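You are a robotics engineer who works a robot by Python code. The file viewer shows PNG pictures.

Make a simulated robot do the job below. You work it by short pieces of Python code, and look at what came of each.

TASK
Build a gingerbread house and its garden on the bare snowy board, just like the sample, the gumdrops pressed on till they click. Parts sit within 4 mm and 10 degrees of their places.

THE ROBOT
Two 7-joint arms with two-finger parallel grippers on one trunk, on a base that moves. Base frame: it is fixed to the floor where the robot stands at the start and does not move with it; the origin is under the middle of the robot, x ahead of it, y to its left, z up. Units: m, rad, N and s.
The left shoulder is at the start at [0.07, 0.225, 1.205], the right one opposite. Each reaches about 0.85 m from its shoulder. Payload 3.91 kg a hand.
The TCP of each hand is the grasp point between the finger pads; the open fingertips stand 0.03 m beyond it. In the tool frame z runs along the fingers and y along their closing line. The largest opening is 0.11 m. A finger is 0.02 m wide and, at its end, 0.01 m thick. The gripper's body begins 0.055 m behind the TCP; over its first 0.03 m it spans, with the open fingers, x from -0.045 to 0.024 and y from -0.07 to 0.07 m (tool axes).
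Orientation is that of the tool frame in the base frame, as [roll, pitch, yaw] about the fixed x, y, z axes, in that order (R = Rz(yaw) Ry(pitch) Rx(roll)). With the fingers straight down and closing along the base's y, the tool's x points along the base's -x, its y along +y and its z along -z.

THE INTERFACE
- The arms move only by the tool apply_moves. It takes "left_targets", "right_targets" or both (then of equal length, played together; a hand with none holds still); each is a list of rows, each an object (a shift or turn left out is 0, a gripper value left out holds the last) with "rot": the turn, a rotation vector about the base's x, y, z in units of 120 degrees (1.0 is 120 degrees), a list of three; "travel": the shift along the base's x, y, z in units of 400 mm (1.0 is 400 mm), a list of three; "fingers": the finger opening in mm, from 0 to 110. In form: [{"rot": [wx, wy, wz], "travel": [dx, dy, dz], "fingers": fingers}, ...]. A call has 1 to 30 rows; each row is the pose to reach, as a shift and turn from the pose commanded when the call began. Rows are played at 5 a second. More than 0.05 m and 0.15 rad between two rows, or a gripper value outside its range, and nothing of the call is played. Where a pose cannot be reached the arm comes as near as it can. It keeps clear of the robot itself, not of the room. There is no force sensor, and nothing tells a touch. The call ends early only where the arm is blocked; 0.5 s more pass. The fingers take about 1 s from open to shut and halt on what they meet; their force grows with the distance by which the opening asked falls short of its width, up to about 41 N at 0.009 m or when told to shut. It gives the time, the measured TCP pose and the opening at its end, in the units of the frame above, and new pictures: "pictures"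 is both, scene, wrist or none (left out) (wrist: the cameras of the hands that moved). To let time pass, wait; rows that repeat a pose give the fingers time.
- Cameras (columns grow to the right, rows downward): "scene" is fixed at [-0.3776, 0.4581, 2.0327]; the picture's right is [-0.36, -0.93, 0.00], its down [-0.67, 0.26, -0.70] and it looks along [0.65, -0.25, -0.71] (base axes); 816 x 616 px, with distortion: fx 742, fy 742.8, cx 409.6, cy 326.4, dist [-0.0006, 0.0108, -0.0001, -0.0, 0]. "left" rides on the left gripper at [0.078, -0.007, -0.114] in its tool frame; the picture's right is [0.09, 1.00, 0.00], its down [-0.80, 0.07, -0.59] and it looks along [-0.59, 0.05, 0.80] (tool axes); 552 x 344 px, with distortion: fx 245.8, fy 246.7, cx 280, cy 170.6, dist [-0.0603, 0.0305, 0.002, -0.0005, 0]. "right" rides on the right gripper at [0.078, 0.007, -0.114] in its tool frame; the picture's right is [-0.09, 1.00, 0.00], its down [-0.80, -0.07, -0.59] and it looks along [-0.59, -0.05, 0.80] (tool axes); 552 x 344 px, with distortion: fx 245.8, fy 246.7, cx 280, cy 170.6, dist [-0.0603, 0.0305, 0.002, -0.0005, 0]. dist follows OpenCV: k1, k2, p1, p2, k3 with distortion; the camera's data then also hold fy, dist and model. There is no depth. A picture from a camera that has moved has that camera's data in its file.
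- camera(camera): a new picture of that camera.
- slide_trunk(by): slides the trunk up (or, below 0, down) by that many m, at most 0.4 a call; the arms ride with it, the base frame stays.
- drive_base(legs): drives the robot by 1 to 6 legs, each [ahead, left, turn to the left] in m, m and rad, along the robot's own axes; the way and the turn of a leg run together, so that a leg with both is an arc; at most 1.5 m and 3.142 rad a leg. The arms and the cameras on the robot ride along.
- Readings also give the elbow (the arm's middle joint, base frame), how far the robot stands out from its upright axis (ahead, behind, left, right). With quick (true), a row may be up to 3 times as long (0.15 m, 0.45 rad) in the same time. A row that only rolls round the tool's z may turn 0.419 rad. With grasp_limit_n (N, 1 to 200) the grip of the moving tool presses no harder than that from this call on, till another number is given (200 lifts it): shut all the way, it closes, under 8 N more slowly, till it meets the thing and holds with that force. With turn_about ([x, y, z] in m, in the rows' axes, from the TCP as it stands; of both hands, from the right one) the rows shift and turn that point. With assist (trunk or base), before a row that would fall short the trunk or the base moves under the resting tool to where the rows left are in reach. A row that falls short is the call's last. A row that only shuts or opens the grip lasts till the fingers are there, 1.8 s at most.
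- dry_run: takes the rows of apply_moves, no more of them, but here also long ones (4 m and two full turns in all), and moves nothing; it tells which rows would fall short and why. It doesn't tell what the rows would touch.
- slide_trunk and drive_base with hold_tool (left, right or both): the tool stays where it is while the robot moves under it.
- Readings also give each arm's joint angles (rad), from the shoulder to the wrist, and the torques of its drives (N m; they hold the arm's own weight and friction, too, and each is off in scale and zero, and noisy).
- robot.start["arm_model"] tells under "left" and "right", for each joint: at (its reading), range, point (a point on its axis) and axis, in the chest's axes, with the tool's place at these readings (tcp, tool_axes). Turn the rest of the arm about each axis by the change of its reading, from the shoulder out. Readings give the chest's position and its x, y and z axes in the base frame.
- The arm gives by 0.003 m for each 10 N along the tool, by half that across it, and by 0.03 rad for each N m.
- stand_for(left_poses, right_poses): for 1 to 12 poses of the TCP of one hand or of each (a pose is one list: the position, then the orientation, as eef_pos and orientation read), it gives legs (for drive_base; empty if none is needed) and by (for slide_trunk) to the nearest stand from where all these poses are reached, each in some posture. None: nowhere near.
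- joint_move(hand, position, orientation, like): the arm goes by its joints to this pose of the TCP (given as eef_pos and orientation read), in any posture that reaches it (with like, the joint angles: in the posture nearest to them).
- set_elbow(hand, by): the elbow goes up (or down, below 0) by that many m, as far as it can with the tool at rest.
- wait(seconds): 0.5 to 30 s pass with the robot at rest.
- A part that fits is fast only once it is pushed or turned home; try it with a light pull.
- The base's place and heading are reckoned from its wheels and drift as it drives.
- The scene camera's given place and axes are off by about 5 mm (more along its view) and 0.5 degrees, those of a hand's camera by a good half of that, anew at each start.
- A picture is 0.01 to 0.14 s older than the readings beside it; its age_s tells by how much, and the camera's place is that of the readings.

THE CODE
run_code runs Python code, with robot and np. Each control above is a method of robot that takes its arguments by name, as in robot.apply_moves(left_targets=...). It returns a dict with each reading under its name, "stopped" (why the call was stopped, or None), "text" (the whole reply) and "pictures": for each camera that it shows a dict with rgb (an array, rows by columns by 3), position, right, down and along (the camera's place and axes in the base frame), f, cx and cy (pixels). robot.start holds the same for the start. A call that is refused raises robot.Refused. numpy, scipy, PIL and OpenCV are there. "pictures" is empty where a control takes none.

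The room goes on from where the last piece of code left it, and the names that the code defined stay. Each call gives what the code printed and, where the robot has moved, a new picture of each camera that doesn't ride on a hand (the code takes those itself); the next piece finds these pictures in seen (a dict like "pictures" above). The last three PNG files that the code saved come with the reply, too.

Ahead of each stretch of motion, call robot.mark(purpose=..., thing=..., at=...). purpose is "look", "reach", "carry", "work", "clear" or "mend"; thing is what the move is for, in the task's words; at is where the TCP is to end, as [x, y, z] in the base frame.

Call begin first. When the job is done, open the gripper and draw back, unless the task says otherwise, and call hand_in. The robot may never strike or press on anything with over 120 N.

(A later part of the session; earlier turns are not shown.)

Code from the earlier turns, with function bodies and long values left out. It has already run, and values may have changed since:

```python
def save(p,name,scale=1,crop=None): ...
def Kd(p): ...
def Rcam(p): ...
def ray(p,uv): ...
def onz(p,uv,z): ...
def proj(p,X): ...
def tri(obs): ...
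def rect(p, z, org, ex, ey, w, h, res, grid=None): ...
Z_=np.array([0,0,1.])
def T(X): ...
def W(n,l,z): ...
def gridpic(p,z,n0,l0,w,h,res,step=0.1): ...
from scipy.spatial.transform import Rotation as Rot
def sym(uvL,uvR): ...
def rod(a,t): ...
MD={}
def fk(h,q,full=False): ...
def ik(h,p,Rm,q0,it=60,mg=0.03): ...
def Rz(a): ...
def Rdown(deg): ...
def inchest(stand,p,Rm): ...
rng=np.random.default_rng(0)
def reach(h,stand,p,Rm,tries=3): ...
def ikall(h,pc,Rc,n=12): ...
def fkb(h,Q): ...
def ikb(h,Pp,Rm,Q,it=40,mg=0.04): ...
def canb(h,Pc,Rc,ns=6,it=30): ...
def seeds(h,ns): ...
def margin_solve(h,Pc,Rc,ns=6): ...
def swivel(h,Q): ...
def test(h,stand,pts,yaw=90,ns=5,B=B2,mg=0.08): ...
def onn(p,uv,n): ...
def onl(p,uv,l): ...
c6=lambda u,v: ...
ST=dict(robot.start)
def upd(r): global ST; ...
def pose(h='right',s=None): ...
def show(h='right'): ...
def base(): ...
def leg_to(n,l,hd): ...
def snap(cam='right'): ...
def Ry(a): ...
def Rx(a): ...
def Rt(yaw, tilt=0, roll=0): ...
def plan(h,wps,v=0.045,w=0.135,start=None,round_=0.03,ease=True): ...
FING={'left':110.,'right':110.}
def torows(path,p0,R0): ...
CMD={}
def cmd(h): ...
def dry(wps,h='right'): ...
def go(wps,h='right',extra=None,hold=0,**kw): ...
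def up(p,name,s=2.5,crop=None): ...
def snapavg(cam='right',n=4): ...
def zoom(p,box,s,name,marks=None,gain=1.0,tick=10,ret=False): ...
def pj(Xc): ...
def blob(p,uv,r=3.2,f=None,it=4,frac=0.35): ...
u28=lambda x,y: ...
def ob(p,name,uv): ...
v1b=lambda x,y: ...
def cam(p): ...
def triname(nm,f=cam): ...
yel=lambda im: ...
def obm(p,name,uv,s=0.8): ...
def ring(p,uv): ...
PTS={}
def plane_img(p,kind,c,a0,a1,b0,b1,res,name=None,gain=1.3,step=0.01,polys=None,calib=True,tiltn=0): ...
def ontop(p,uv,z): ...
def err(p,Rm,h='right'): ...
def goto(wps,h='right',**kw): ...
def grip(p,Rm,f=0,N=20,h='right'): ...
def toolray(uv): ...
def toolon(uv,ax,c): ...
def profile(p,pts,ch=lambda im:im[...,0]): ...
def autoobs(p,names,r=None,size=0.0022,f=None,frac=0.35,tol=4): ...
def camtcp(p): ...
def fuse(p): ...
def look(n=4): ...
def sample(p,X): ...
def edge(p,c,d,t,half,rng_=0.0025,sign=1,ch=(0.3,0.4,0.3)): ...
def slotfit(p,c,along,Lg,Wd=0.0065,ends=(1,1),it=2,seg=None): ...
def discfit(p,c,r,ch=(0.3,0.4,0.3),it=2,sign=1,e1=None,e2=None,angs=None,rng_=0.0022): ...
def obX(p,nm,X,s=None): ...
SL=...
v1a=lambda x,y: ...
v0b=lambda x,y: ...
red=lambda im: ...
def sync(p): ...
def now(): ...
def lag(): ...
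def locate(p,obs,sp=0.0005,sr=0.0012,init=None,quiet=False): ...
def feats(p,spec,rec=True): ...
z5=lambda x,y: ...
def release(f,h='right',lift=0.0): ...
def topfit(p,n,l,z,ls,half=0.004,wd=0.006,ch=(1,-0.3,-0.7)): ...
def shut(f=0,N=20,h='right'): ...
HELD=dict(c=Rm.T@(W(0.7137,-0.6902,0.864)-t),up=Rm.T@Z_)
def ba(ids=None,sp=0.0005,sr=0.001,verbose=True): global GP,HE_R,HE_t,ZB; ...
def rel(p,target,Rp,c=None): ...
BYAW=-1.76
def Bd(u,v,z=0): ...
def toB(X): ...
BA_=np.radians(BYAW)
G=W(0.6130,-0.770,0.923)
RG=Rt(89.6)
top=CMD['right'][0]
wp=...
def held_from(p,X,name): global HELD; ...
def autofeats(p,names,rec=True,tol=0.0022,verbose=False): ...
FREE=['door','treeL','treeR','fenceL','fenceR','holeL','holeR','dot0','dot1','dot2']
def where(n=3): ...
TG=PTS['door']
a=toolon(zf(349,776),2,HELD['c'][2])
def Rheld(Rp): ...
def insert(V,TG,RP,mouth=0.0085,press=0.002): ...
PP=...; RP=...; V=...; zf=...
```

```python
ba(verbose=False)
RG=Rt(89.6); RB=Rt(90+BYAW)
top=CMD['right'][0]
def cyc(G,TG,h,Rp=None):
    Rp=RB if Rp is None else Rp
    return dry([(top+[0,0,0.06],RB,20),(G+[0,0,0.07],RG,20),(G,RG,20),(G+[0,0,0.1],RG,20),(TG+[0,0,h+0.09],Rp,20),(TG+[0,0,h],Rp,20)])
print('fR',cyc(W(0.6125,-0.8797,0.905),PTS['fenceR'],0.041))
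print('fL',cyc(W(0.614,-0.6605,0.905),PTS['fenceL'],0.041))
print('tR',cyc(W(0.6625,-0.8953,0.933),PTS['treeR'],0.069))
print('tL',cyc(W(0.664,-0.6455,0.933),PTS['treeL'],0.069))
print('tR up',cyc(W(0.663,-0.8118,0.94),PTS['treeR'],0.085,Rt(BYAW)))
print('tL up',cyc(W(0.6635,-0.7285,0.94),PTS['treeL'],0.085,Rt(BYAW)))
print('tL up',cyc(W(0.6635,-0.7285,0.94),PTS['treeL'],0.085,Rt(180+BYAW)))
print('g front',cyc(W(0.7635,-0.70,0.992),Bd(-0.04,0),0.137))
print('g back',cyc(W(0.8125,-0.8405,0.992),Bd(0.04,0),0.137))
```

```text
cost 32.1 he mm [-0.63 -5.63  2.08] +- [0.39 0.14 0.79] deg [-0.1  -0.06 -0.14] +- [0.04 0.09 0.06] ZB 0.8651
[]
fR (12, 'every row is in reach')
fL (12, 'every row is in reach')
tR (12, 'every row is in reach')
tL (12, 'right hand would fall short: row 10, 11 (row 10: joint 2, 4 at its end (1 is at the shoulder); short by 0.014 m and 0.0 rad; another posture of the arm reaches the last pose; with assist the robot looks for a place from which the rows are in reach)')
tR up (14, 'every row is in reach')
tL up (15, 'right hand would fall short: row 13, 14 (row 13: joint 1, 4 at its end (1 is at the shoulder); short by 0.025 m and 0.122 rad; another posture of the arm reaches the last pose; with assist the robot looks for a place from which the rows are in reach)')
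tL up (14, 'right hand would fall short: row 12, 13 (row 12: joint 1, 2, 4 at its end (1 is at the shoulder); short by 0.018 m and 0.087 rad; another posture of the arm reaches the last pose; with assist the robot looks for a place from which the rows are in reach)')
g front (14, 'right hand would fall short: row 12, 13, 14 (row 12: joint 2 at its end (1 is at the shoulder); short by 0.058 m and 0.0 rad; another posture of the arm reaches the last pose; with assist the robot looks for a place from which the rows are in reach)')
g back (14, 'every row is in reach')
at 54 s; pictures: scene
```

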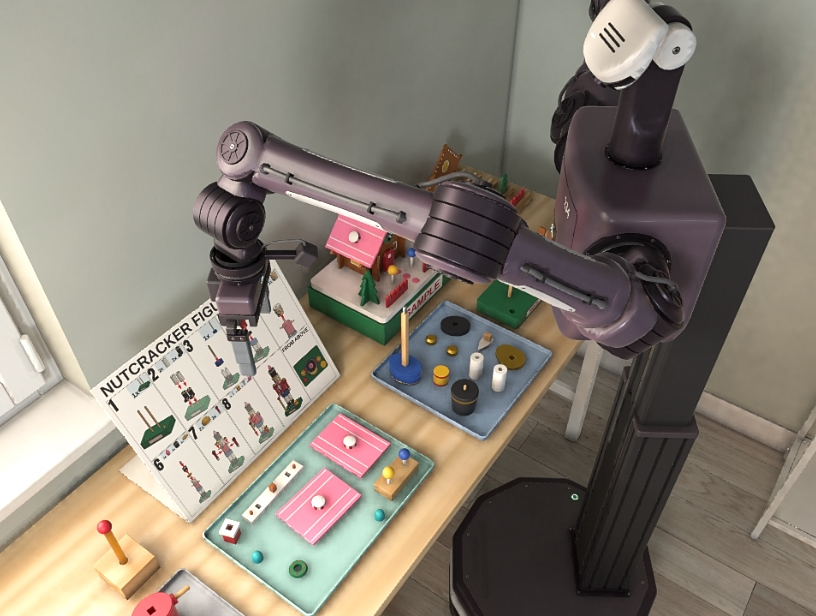

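```python
def fetch(G,RG,name,prev,rise,via=(),op=20,hov=0.06):
    top,Rc=CMD['right']
    wp=[(top+[0,0,0.025],Rc,op,0.025),(top+[0,0,rise],Rc,op)]+list(via)+[(G+[0,0,hov],RG,op),(G+[0,0,0.028],RG,op,0.03),(G,RG,op,0.012)]
    n,tx=dry(wp)
    if 'every row' not in tx: print(tx); return None
    robot.mark(purpose='clear',thing=prev,at=(top+[0,0,rise]).tolist())
    release(op)
    robot.mark(purpose='reach',thing=name,at=G.tolist())
    go(wp); lag(); return look(3)
G=W(0.6125,-0.8797,0.905)
V=fetch(G,RG,'fence','door',0.065,[(W(0.52,-0.82,0.985),RG,20)])
zf=zoom(V,(200,0,380,215),5,'r.png',tick=20,gain=1.2)
plane_img(V,'z',0.898,-0.83,-0.93,0.59,0.635,0.0001,'a.png');
```

```text
true-cmd mm [ 2.2  0.2 -1.3] deg [-0.02  0.12 -0.02] w 0.0198 t 57.4 tq [0.32, 17.57, 2.26, -4.22, 0.07, -0.02, 0.02]
at 57 s; pictures: scene, r.png, a.png
```

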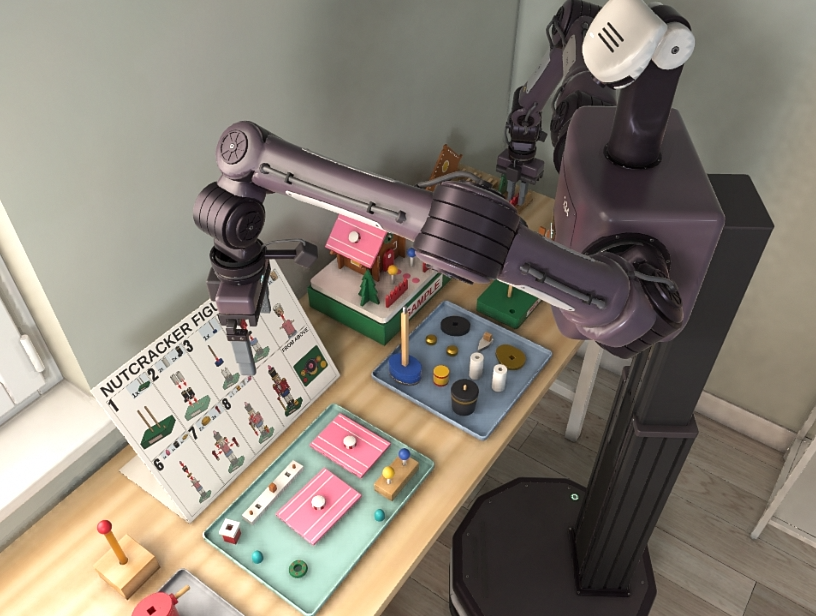

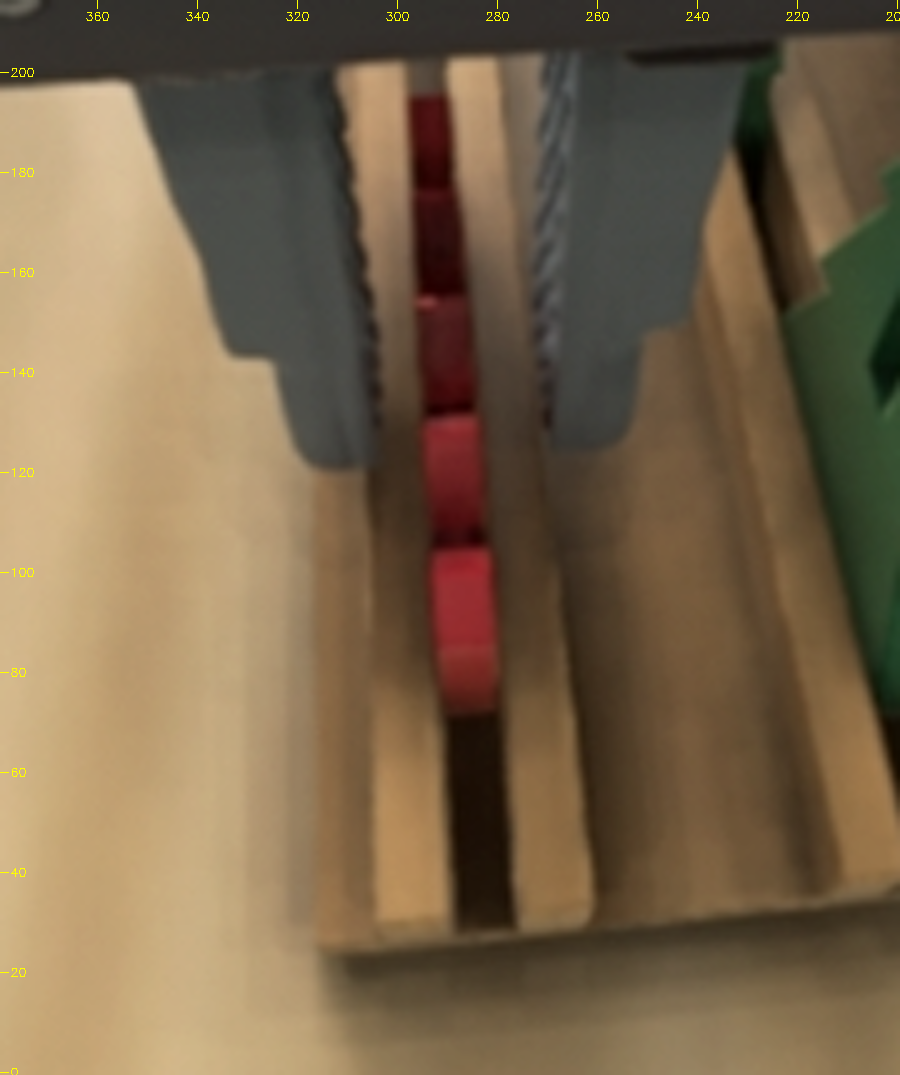

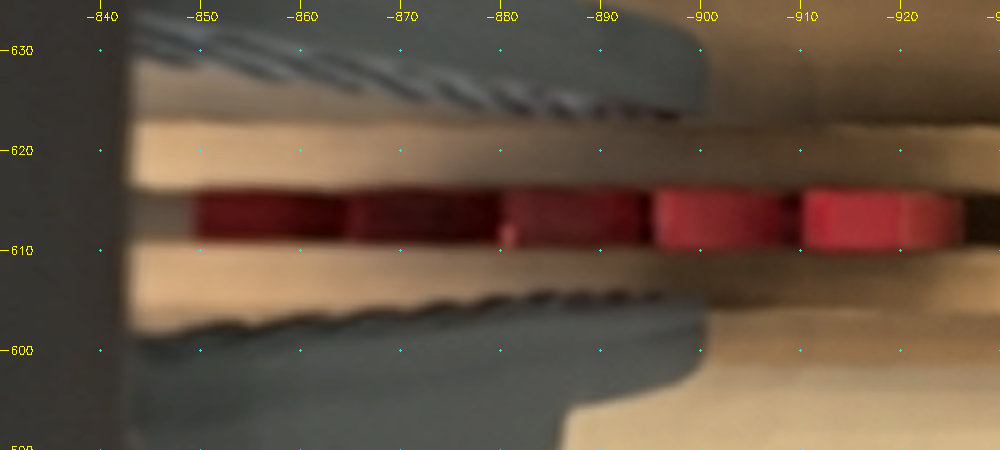

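```python
def shut(f=0,N=20,h='right',trim=None):
    p,Rm=CMD[h]; p2=p if trim is None else p+trim
    upd(robot.apply_moves(**{h+'_targets':torows([(p2,Rm,f)]*(1 if trim is None else 2),p,Rm)},grasp_limit_n=N)); FING[h]=f; CMD[h]=(p2,Rm); print('shut: w',ST[h+'_width'])
def deliver(TG,RP,name,lift,via=(),hov=0.015,over=0.06):
    G,Rg=CMD['right']; PP=TG-RP@HELD['c']
    wp=[(G+[0,0,0.015],Rg,None,0.012),(G+[0,0,lift],Rg,None)]+list(via)+[(PP+[0,0,over],RP,None),(PP+[0,0,hov+0.013],RP,None,0.025),(PP+[0,0,hov],RP,None,0.008)]
    n,tx=dry(wp)
    if 'every row' not in tx: print(tx); return None
    robot.mark(purpose='carry',thing=name,at=PP.tolist())
    go(wp); lag(); return where()
shut(trim=W(-0.0014,0,0)); held_from(V,W(0.6132,-0.8795,0.864),'fence')
TG=PTS['fenceR']; RP=Rheld(RB)
V=deliver(TG,RP,'fence',0.06,[(W(0.53,-0.87,1.005),RP,None),(W(0.33,-0.857,1.005),RP,None)],over=0.075)
zf=zoom(V,(0,0,552,230),2.8,'r.png',tick=20,gain=1.0); zf=zoom(V,(250,55,320,160),10,'a.png')
```

```text
shut: w 0.0053
held [-0.   1.4 39.7] [ 0.0003  0.002  -1.    ]
true-cmd mm [0.8 2.1 0.1] deg [0.12 0.07 0.13] w 0.0056 t 62.3 tq [-11.38, 5.13, 2.59, -2.22, 0.14, 0.05, 0.02]
x:door treeR[0.8, 0.0] x:fenceR holeR[0.6, 0.3] x:dot0 x:dot1 x:dot2
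at 62 s; pictures: scene, r.png, a.png
```

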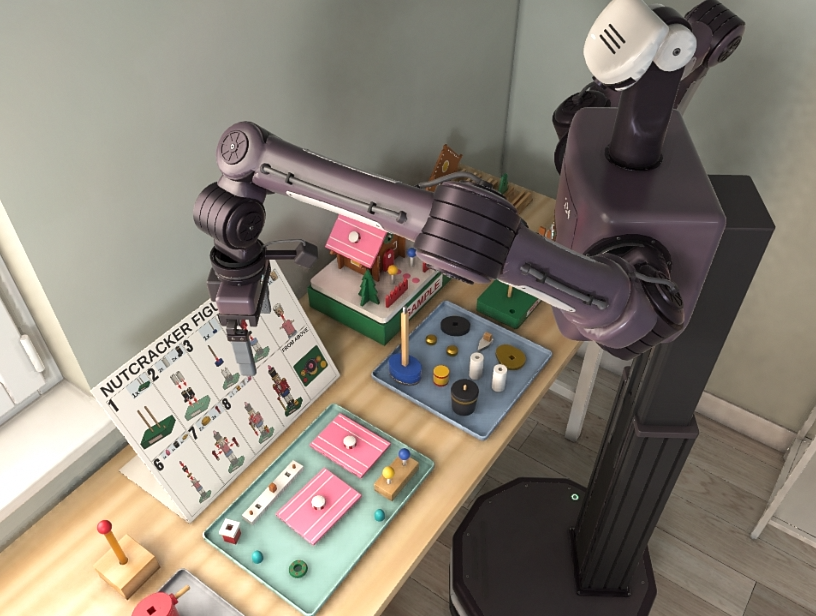

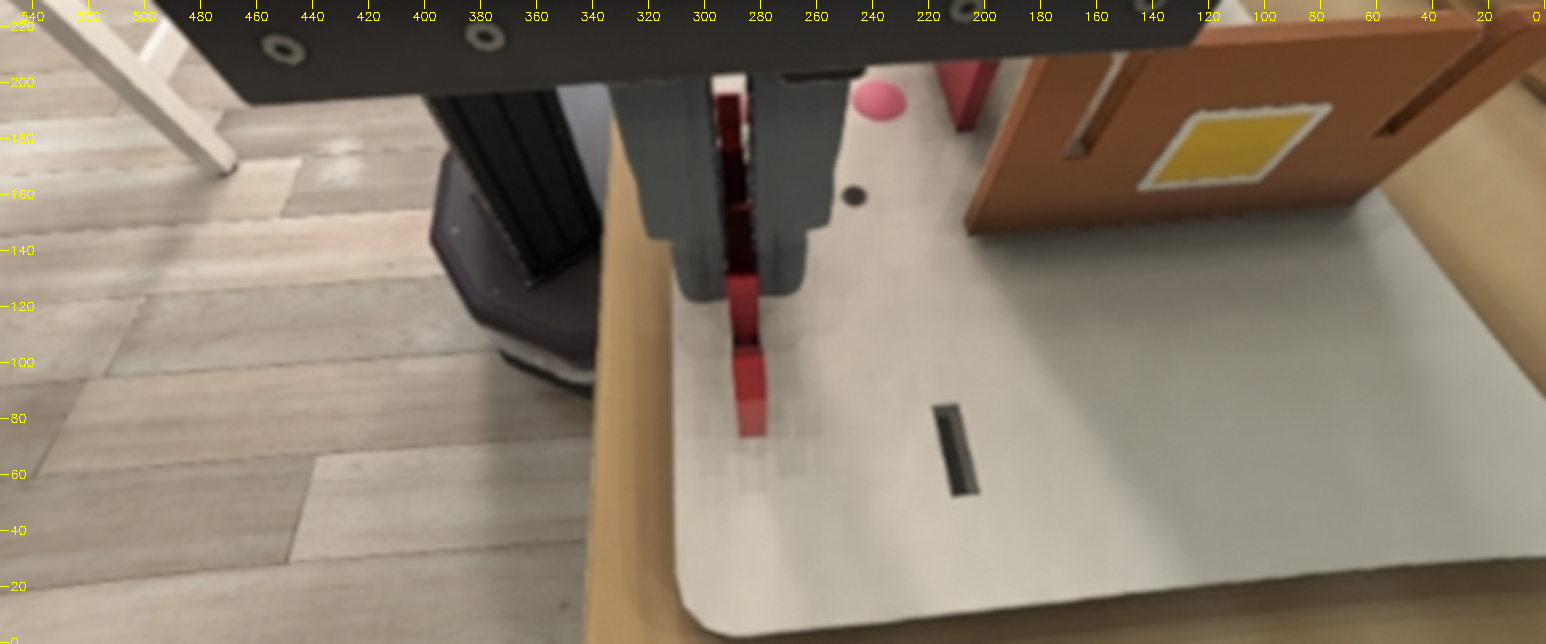

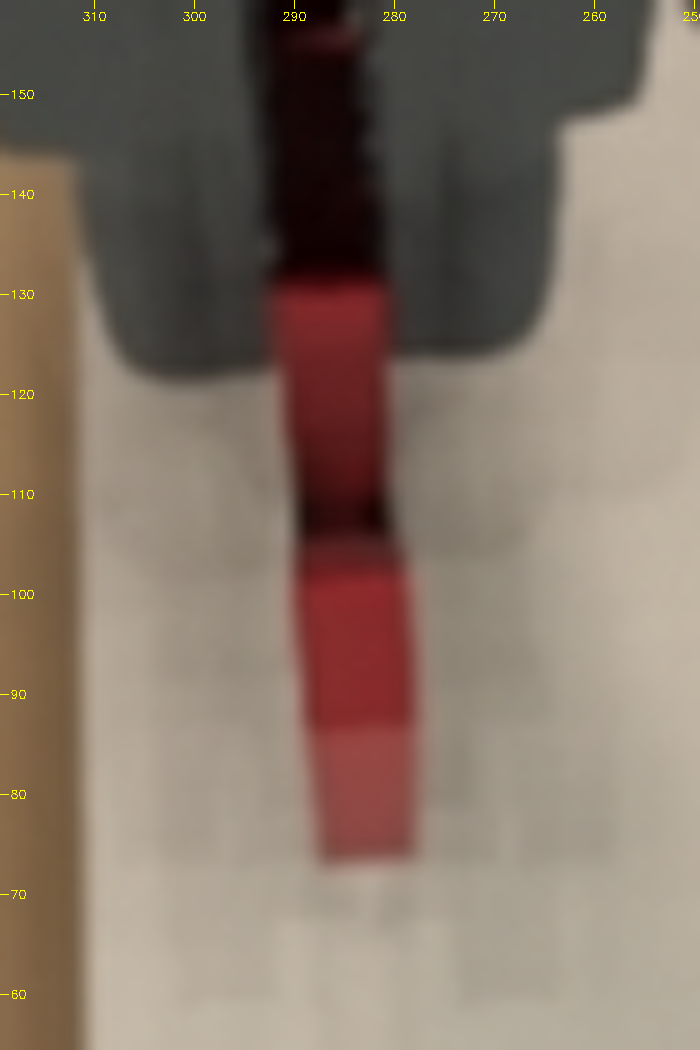

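```python
a=toolon(zf(369,862),2,HELD['c'][2]); print(a*1000)
if abs(a[0]-0.037-HELD['c'][0])<0.0012:
    HELD['c']=np.array([(a[0]-0.037+HELD['c'][0])/2,a[1],HELD['c'][2]])
    V,d,PP=insert(V,TG,RP); zf=zoom(V,(150,0,420,215),4,'r.png',tick=20)
```

```text
[37.2428 -0.2752 39.7376]
part minus place mm [ 0.48  2.11 14.74] deg [0.12 0.09 0.12]
true-cmd mm [ 1.4 -2.   3.8] deg [-0.21  0.13  0.24] w 0.0056 t 63.8 tq [-10.38, 4.65, 2.27, -1.78, -0.29, 0.0, -0.02]
x:door treeR[0.8, -0.6] x:fenceR holeR[0.6, -0.6] x:dot0 x:dot1 x:dot2
part minus place mm [ 0.59 -1.56  8.78] deg [-0.19  0.14  0.22]
ON THE RIM
at 64 s; pictures: scene, r.png
```

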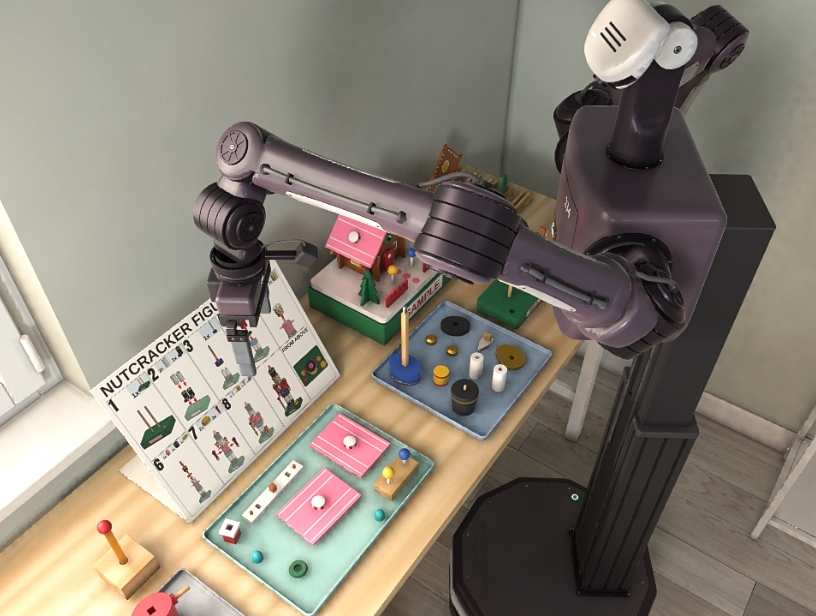

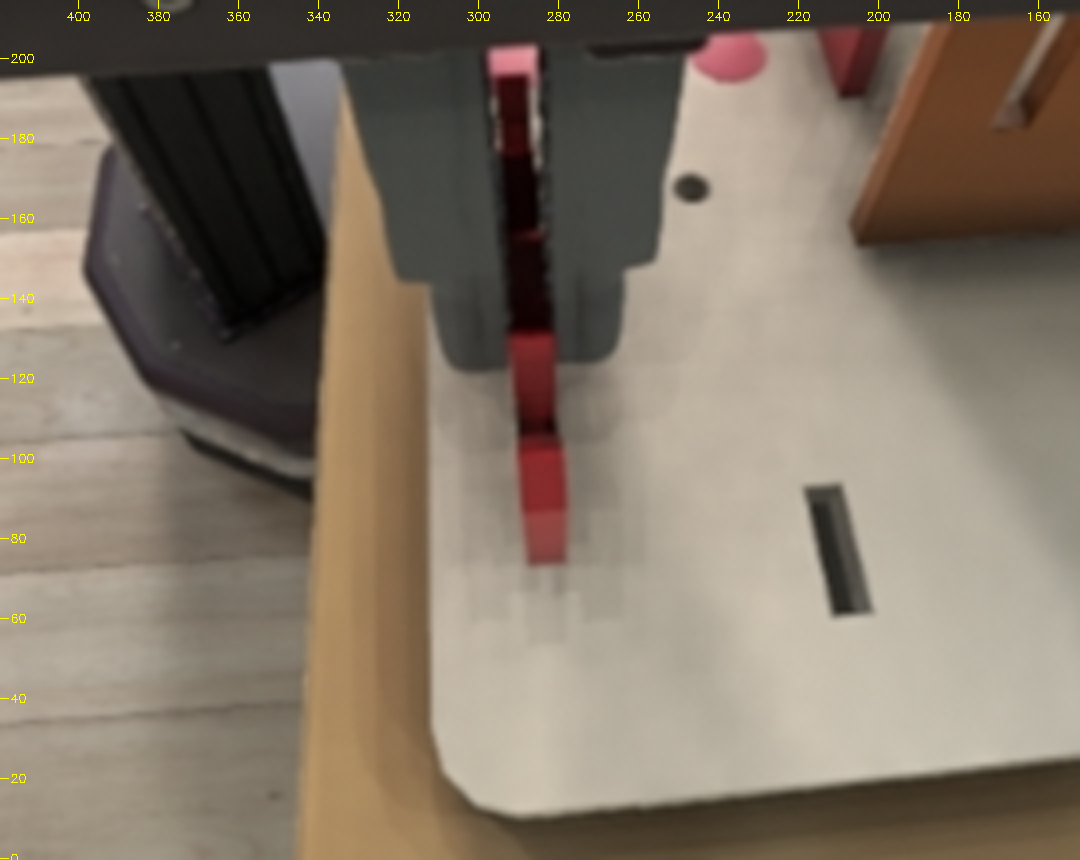

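```python
def slide_in(d,TG,RP,mouth=0.0085,press=0.002,over=0.0005):
    p,Rm=CMD['right']; z0=(TG-RP@HELD['c'])[2]
    v=-W(d[0],d[1],0)/1000; u=v/np.linalg.norm(v)
    at=lambda q,z:np.array([q[0],q[1],z0+z])
    go([(at(p+v*0.3,mouth-0.001),RP,None,0.002),(at(p+v+u*over,mouth-0.0015),RP,None,0.001),(at(p+v,mouth-0.004),RP,None,0.0015)]); lag()
    V=where(); d=rel(V,TG,RP)
    if d[2]<mouth*1000-1.8:
        go([(at(p+v-W(d[0],d[1],0)*0.0003,-press),RP,None,0.003)]); lag(); V=where(); d=rel(V,TG,RP)
    else: print('ON THE RIM')
    return V,d
V,d=slide_in(d,TG,RP); zf=zoom(V,(150,0,420,215),4,'r.png',tick=20)
```

```text
note: {'right hand out of reach, approached as far as the arm can': 'row 6 (row 6: joint 2, 3 at its end (1 is at the shoulder); short by 0.003 m and 0.0 rad)'}
true-cmd mm [ 2.7 -1.   2.5] deg [0.08 0.18 0.06] w 0.0056 t 65.0 tq [-11.66, 3.97, 3.49, -1.87, 0.17, 0.06, 0.03]
x:door treeR[1.4, 0.1] x:fenceR holeR[1.3, 0.0] x:dot0 x:dot1 x:dot2
part minus place mm [0.69 0.52 6.89] deg [0.09 0.19 0.06]
ON THE RIM
at 65 s; pictures: scene, r.png
```

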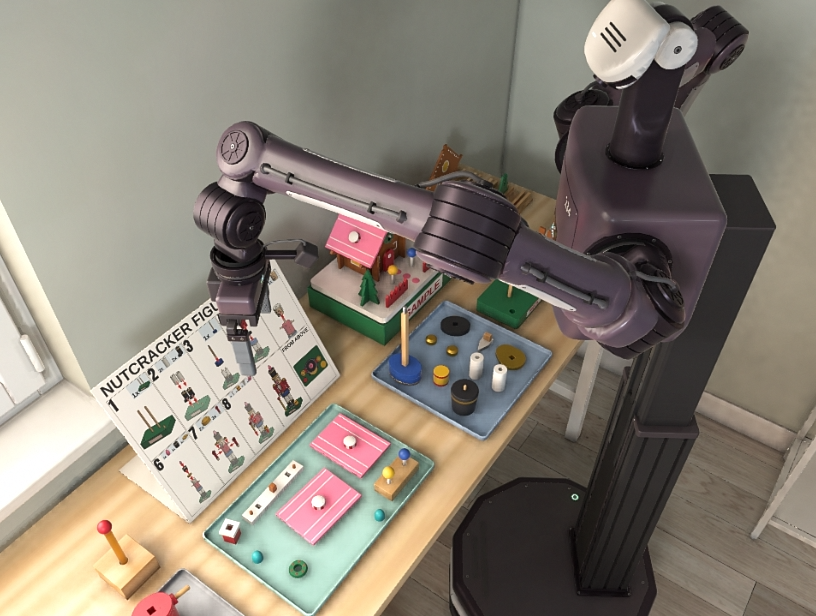

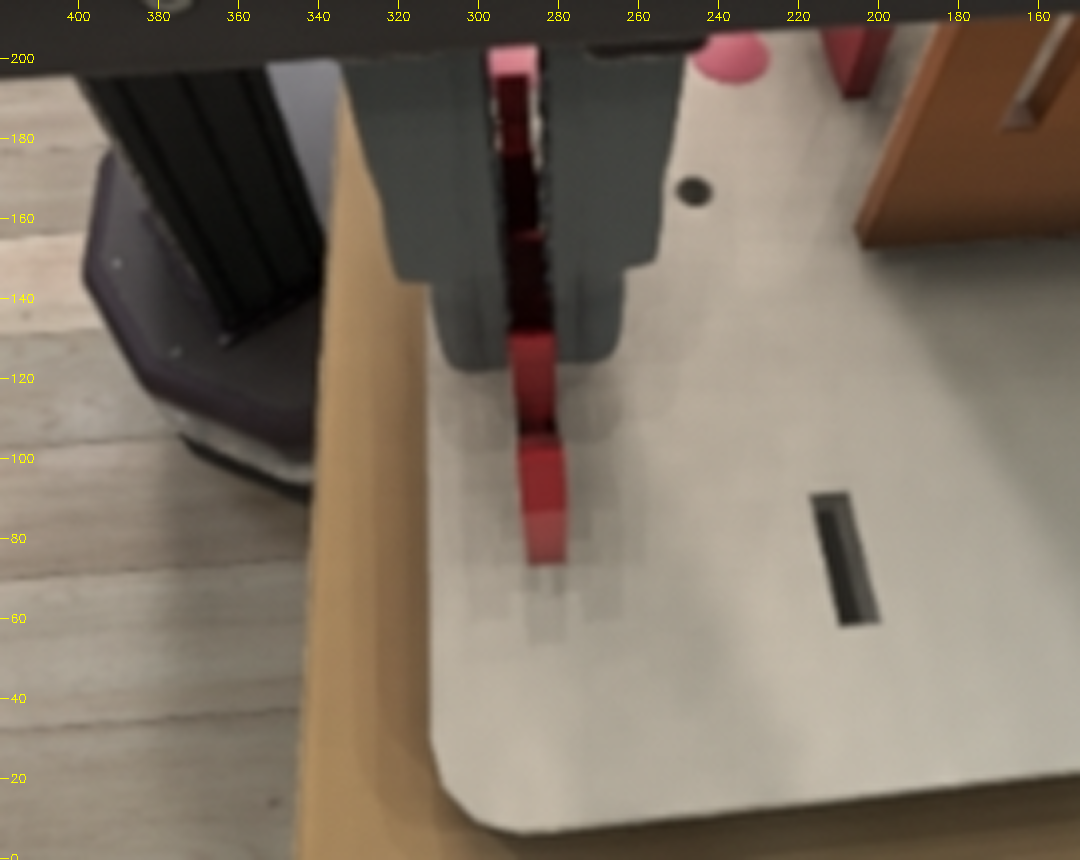

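```python
show(); print(ST['right_elbow'],T(np.array(ST['right_elbow'])),swivel('right',np.array([ST['right_joint angles']])))
p,Rm=CMD['right']; print(dry([(p+[0,0,-0.008],Rm,None)]))
def chest(p,Rm):
    A=np.array(ST['chest axes']).T; A=Rot.from_matrix(A).as_matrix(); return A.T@(p-np.array(ST['chest position'])),A.T@Rm
def postures(p,Rm,n=300,h='right'):
    pc,Rc=chest(p,Rm); m=MD[h]
    Q=np.array(ST[h+'_joint angles'])+rng.normal(0,0.8,(n,7))
    Q,ok=ikb(h,np.tile(pc,(n,1)),np.tile(Rc,(n,1,1)),Q,40,0.01); Q=Q[ok]
    if not len(Q): print('none'); return
    sw=swivel(h,Q);o=np.argsort(sw); el=fkb(h,Q)[2][:,3,2]
    print(np.round(np.c_[sw,el,Q][o][::max(1,len(Q)//14)],2))
postures(*pose())
```

```text
right t=65.0 nlz [ 0.3025 -0.8558  0.9114] rpy [ 0.21 -0.06 88.2 ] w 0.0056 q [ 1.19  2.56 -2.56  1.81 -0.35  0.1  -0.29] trunk 1.3668
[0.6188, -0.5202, 1.4405] [ 0.2262 -0.7761  1.4405] [22.7605]
(1, 'right hand would fall short: row 1 (row 1: joint 2, 3 at its end (1 is at the shoulder); short by 0.005 m and 0.0 rad; another posture of the arm reaches the last pose; with assist the robot looks for a place from which the rows are in reach)')
[[-67.67  -0.03   1.19   1.4    2.56   1.75   0.97  -0.16   0.59]
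 [-50.89   0.02  -0.1    1.68  -2.23   1.78   0.75  -0.04   0.45]
 [-45.78   0.03   0.26   1.73  -2.53   1.79   0.68  -0.01   0.4 ]
 [-44.88   0.03   0.3    1.74  -2.56   1.79   0.67  -0.01   0.39]
 [-44.88   0.03   0.3    1.74  -2.56   1.79   0.67  -0.01   0.39]
 [ 23.33   0.07   1.19   2.55  -2.56   1.82  -0.36   0.08  -0.28]
 [ 23.33   0.07   1.19   2.55  -2.56   1.82  -0.36   0.08  -0.28]
 [ 23.33   0.07   1.19   2.55  -2.56   1.82  -0.36   0.08  -0.28]
 [ 23.33   0.07   1.19   2.55  -2.56   1.82  -0.36   0.08  -0.28]
 [ 23.36   0.07   1.19   2.55  -2.56   1.82  -0.36   0.08  -0.28]
 [ 23.4    0.07   1.19   2.56  -2.56   1.82  -0.36   0.08  -0.28]
 [ 23.43   0.07   1.19   2.56  -2.55   1.82  -0.36   0.08  -0.28]
 [ 23.44   0.07   1.19   2.56  -2.55   1.82  -0.36   0.08  -0.28]
 [ 23.44   0.07   1.19   2.56  -2.55   1.82  -0.36   0.08  -0.28]
 [ 23.44   0.07   1.19   2.56  -2.55   1.82  -0.36   0.08  -0.28]]
at 65 s; pictures: scene
```

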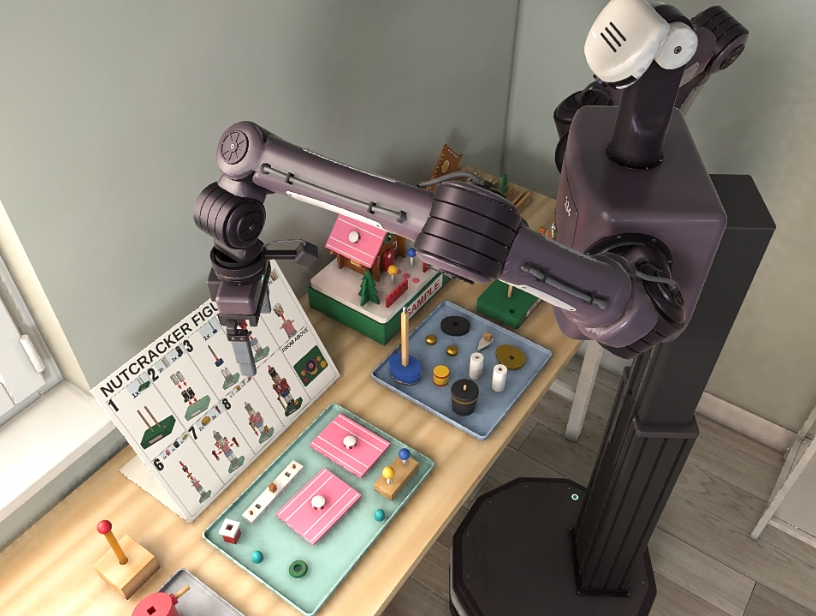

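```python
robot.mark(purpose='work',thing='fence',at=(pose()[0]+[0,0,-0.007]).tolist())
r=upd(robot.slide_trunk(by=-0.0085)); print(r['text'])
V=where(); d=rel(V,TG,RP); zf=zoom(V,(150,0,420,215),4,'r.png',tick=20)
```

```text
t: 65.9
left_eef_pos: [0.3849, 0.4029, 1.2875]
left_orientation: [3.138, 0.0, -2.004]
left_width: 0.1102
left_joint angles: [2.295, 0.312, -2.295, 1.183, -1.459, 0.794, 2.227]
left_joint torques: [17.36, 0.27, 5.23, -4.91, -0.01, 0.11, -0.16]
left_elbow: [0.1738, 0.1882, 1.5391]
right_eef_pos: [0.7258, -0.5449, 0.9046]
right_orientation: [3.14, 0.001, -1.014]
right_width: 0.0056
right_joint angles: [1.185, 2.56, -2.562, 1.808, -0.344, 0.099, -0.291]
right_joint torques: [-10.12, 4.0, 3.04, -2.0, 0.42, -0.24, 0.01]
right_elbow: [0.6166, -0.5222, 1.4346]
trunk travel left (down, up): [-0.852, 0.088]
robot x, y, heading: [0.3248, -0.2052, 1.138]
stands out: [0.63, 0.265, 0.383, 0.594]
chest position: [0.3275, -0.2031, 1.3568]
chest axes: [[0.4191, 0.9079, -0.0017], [-0.9079, 0.4191, 0.0004], [0.0011, 0.0014, 1.0]]
treeR[0.4, -0.2] x:fenceR holeR[0.4, -0.0] x:dot0 x:dot1 x:dot2
part minus place mm [ 0.68  0.57 -0.15] deg [0.02 0.13 0.01]
at 66 s; pictures: scene, r.png
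```

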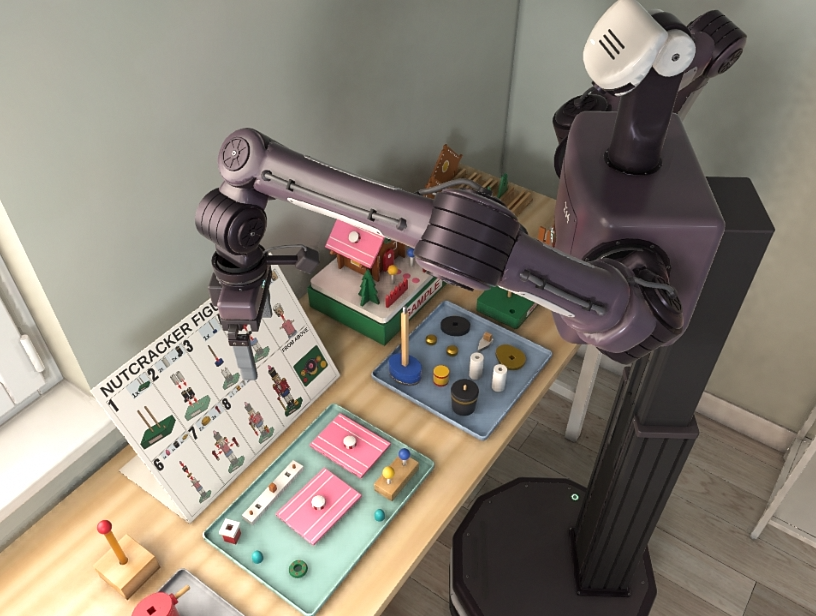

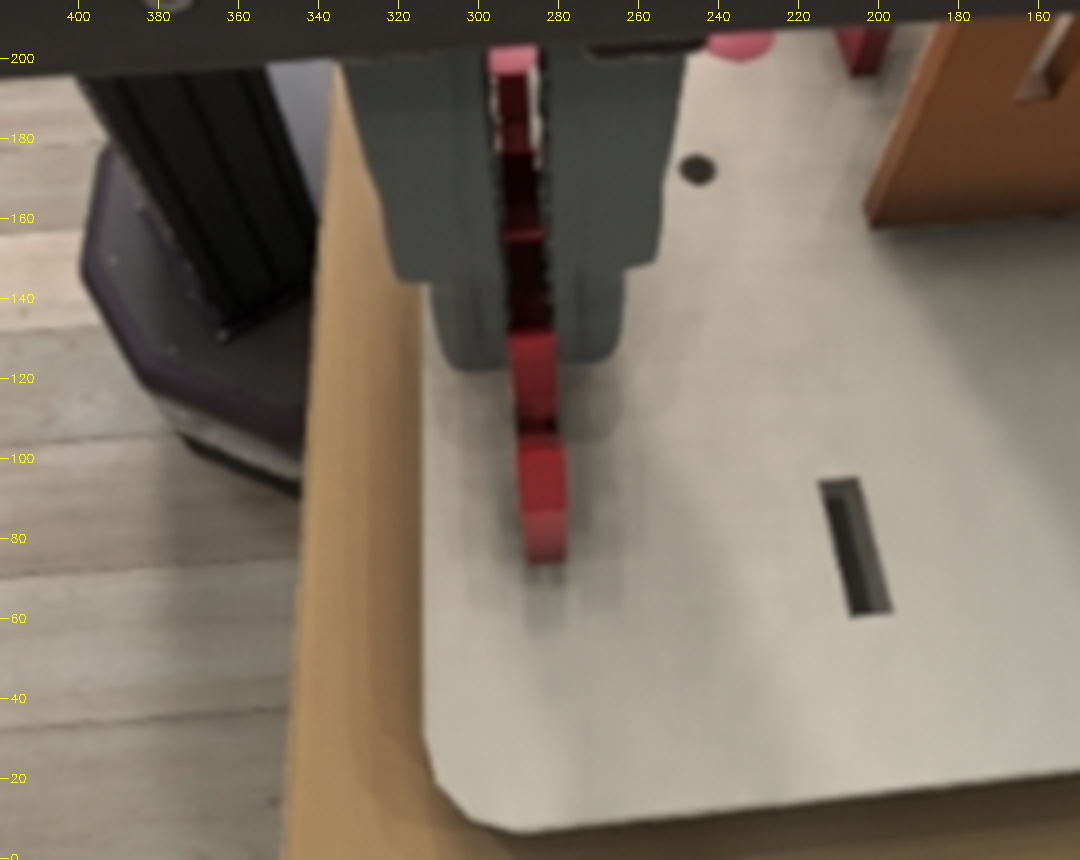

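```python
sync(V); CMD['right']=(CMD['right'][0]-[0,0,0.001],RB)
top=CMD['right'][0]
G=W(0.6627,-0.8953,0.930); TG=PTS['treeR']
print(dry([(top+[0,0,0.075],RB,20),(W(0.5,-0.89,1.0),RB,20),(G+[0,0,0.06],RG,20),(G,RG,20),(G+[0,0,0.04],RG,20),(TG+[0,0,0.14],RB,20),(TG+[0,0,0.055],RB,20)]))
postures(TG+[0,0,0.06],RB); postures(TG+[0,0,0.15],RB)
```

```text
(12, 'every row is in reach')
[[-56.63   0.02   2.16   1.41   1.68   1.67   0.88   0.03   0.64]
 [-38.39   0.06   0.12   1.83  -2.32   1.71   0.61   0.14   0.47]
 [-27.31   0.08   0.42   1.94  -2.48   1.72   0.44   0.19   0.36]
 [-14.66   0.1    0.64   2.07  -2.53   1.74   0.24   0.23   0.22]
 [ -6.87   0.1    0.75   2.15  -2.53   1.74   0.11   0.24   0.14]
 [  4.9    0.1    0.9    2.27  -2.51   1.74  -0.08   0.24   0.02]
 [  7.95   0.1    0.93   2.3   -2.5    1.74  -0.13   0.24  -0.02]
 [ 12.63   0.1    0.98   2.34  -2.48   1.74  -0.2    0.23  -0.07]
 [ 17.42   0.09   1.04   2.39  -2.46   1.73  -0.28   0.22  -0.12]
 [ 21.02   0.09   1.08   2.43  -2.45   1.73  -0.34   0.21  -0.15]
 [ 25.82   0.08   1.13   2.47  -2.42   1.73  -0.42   0.2   -0.2 ]
 [ 28.95   0.08   1.16   2.5   -2.41   1.72  -0.46   0.19  -0.24]
 [ 31.94   0.07   1.2    2.53  -2.39   1.72  -0.51   0.18  -0.27]
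 [ 33.33   0.07   1.21   2.54  -2.38   1.72  -0.53   0.17  -0.28]
 [ 34.93   0.07   1.23   2.55  -2.37   1.71  -0.56   0.16  -0.3 ]]
[[-67.44   0.04  -1.04   1.9   -1.67   1.81   1.14   0.06   0.64]
 [-43.31   0.12  -0.22   2.02  -2.17   1.86   0.76   0.24   0.46]
 [-32.61   0.14   0.01   2.11  -2.25   1.88   0.58   0.29   0.37]
 [-21.67   0.16   0.21   2.21  -2.3    1.9    0.39   0.33   0.27]
 [-13.68   0.17   0.33   2.29  -2.31   1.9    0.25   0.35   0.2 ]
 [ -6.37   0.18   0.44   2.35  -2.3    1.91   0.12   0.36   0.13]
 [  0.05   0.18   0.53   2.41  -2.29   1.91   0.     0.36   0.07]
 [  4.12   0.18   0.58   2.45  -2.28   1.91  -0.07   0.36   0.03]
 [  7.46   0.18   0.63   2.47  -2.27   1.91  -0.13   0.36  -0.  ]
 [ 11.     0.17   0.67   2.5   -2.26   1.9   -0.2    0.35  -0.04]
 [ 12.89   0.17   0.7    2.52  -2.26   1.9   -0.23   0.35  -0.06]
 [ 13.63   0.17   0.71   2.53  -2.25   1.9   -0.25   0.35  -0.06]
 [ 15.58   0.17   0.73   2.54  -2.25   1.9   -0.28   0.35  -0.08]
 [ 16.68   0.17   0.74   2.55  -2.24   1.9   -0.3    0.34  -0.09]
 [ 17.2    0.17   0.75   2.56  -2.24   1.9   -0.31   0.34  -0.1 ]]
at 66 s; pictures: scene
```

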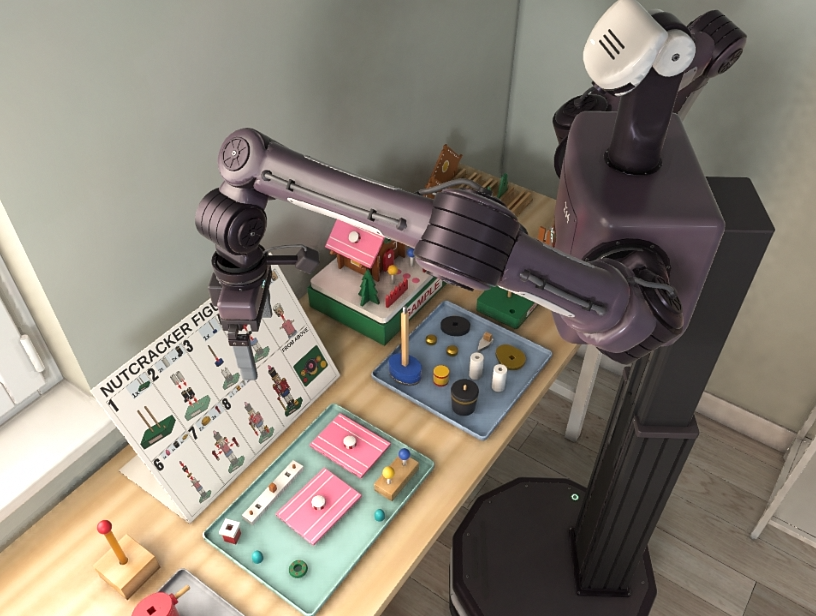

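```python
V=fetch(G,RG,'tree','fence',0.08,[(W(0.5,-0.89,0.995),RB,20)]); show()
zf=zoom(V,(200,0,380,215),5,'r.png',tick=20,gain=1.3)
plane_img(V,'z',0.928,-0.85,-0.95,0.64,0.685,0.0001,'a.png');
```

```text
true-cmd mm [ 0.2 -2.  -2.5] deg [0.07 0.34 0.24] w 0.0208 t 70.1 tq [1.95, 18.7, 3.64, -4.36, 0.03, -0.1, 0.04]
right t=70.1 nlz [ 0.6625 -0.8974  0.9275] rpy [ 0.32 -0.06 89.86] w 0.0208 q [ 0.44  1.77 -1.56  1.2  -0.52  0.51  0.28] trunk 1.3573
at 70 s; pictures: scene, r.png, a.png
```

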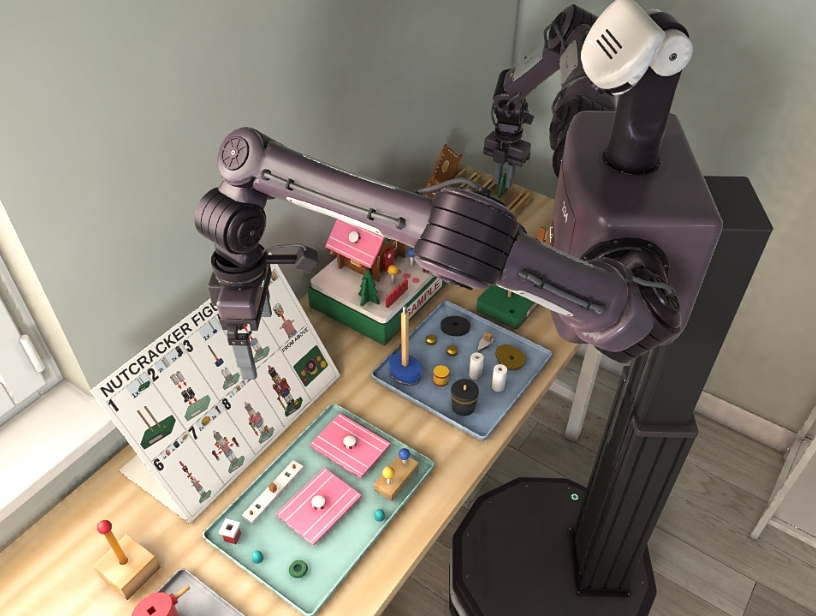

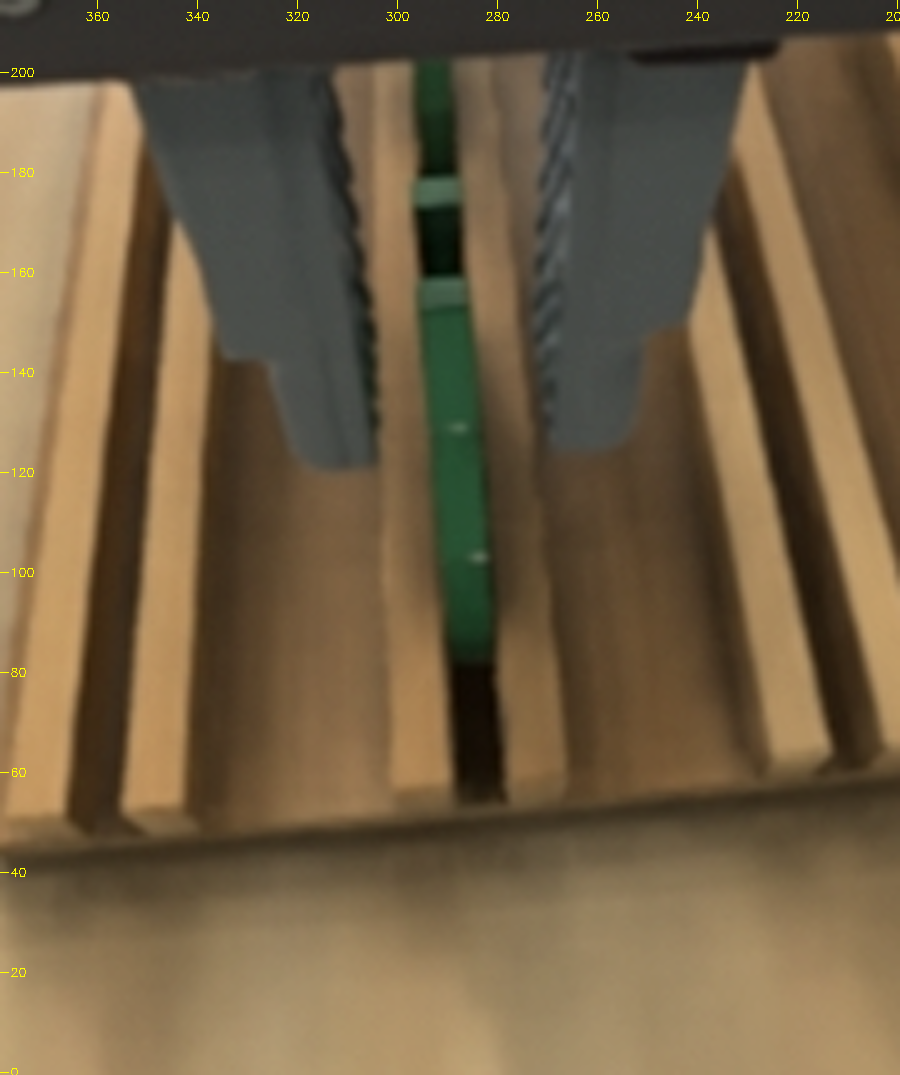

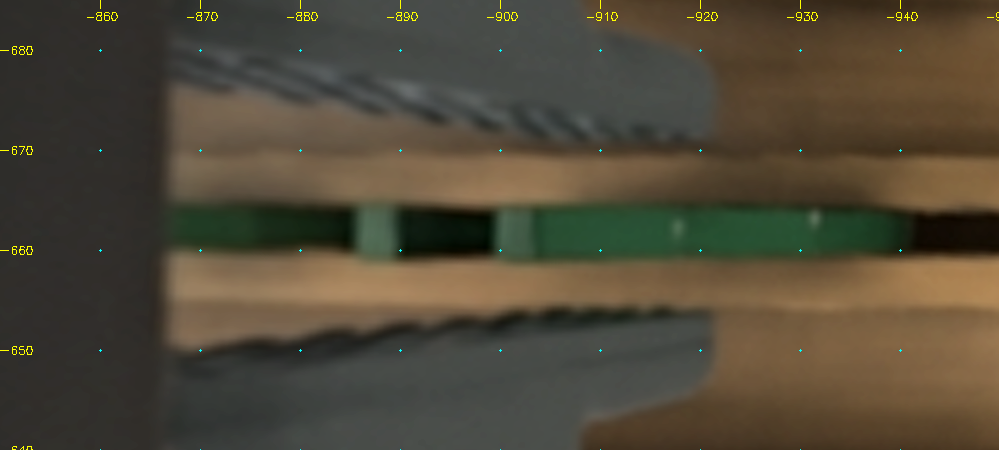

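```python
shut(trim=W(-0.0006,0,0)); held_from(V,W(0.6618,-0.8952,0.864),'tree low')
CMD['right']=(CMD['right'][0]+W(0,-0.0013,-0.0017),RG)   # carry over most of the measured offset
TG=PTS['treeR']; RP=Rheld(RB)
V=deliver(TG,RP,'tree',0.04,[(W(0.55,-0.905,0.975),RP,None),(W(0.40,-0.905,0.975),RP,None)],over=0.04)
zf=zoom(V,(0,0,552,230),2.8,'r.png',tick=20,gain=1.0); zf=zoom(V,(250,65,320,190),9,'a.png')
```

```text
shut: w 0.0055
held [-2.   0.7 63.6] [-0.0011  0.0059 -1.    ]
true-cmd mm [-0.3  1.9  2. ] deg [0.31 0.36 0.13] w 0.0055 t 75.3 tq [-8.44, 11.22, 0.48, -3.22, 0.0, 0.07, 0.01]
x:door x:treeR fenceR[0.5, 1.6] x:holeR x:dot0 x:dot1 x:dot2
at 75 s; pictures: scene, r.png, a.png
```

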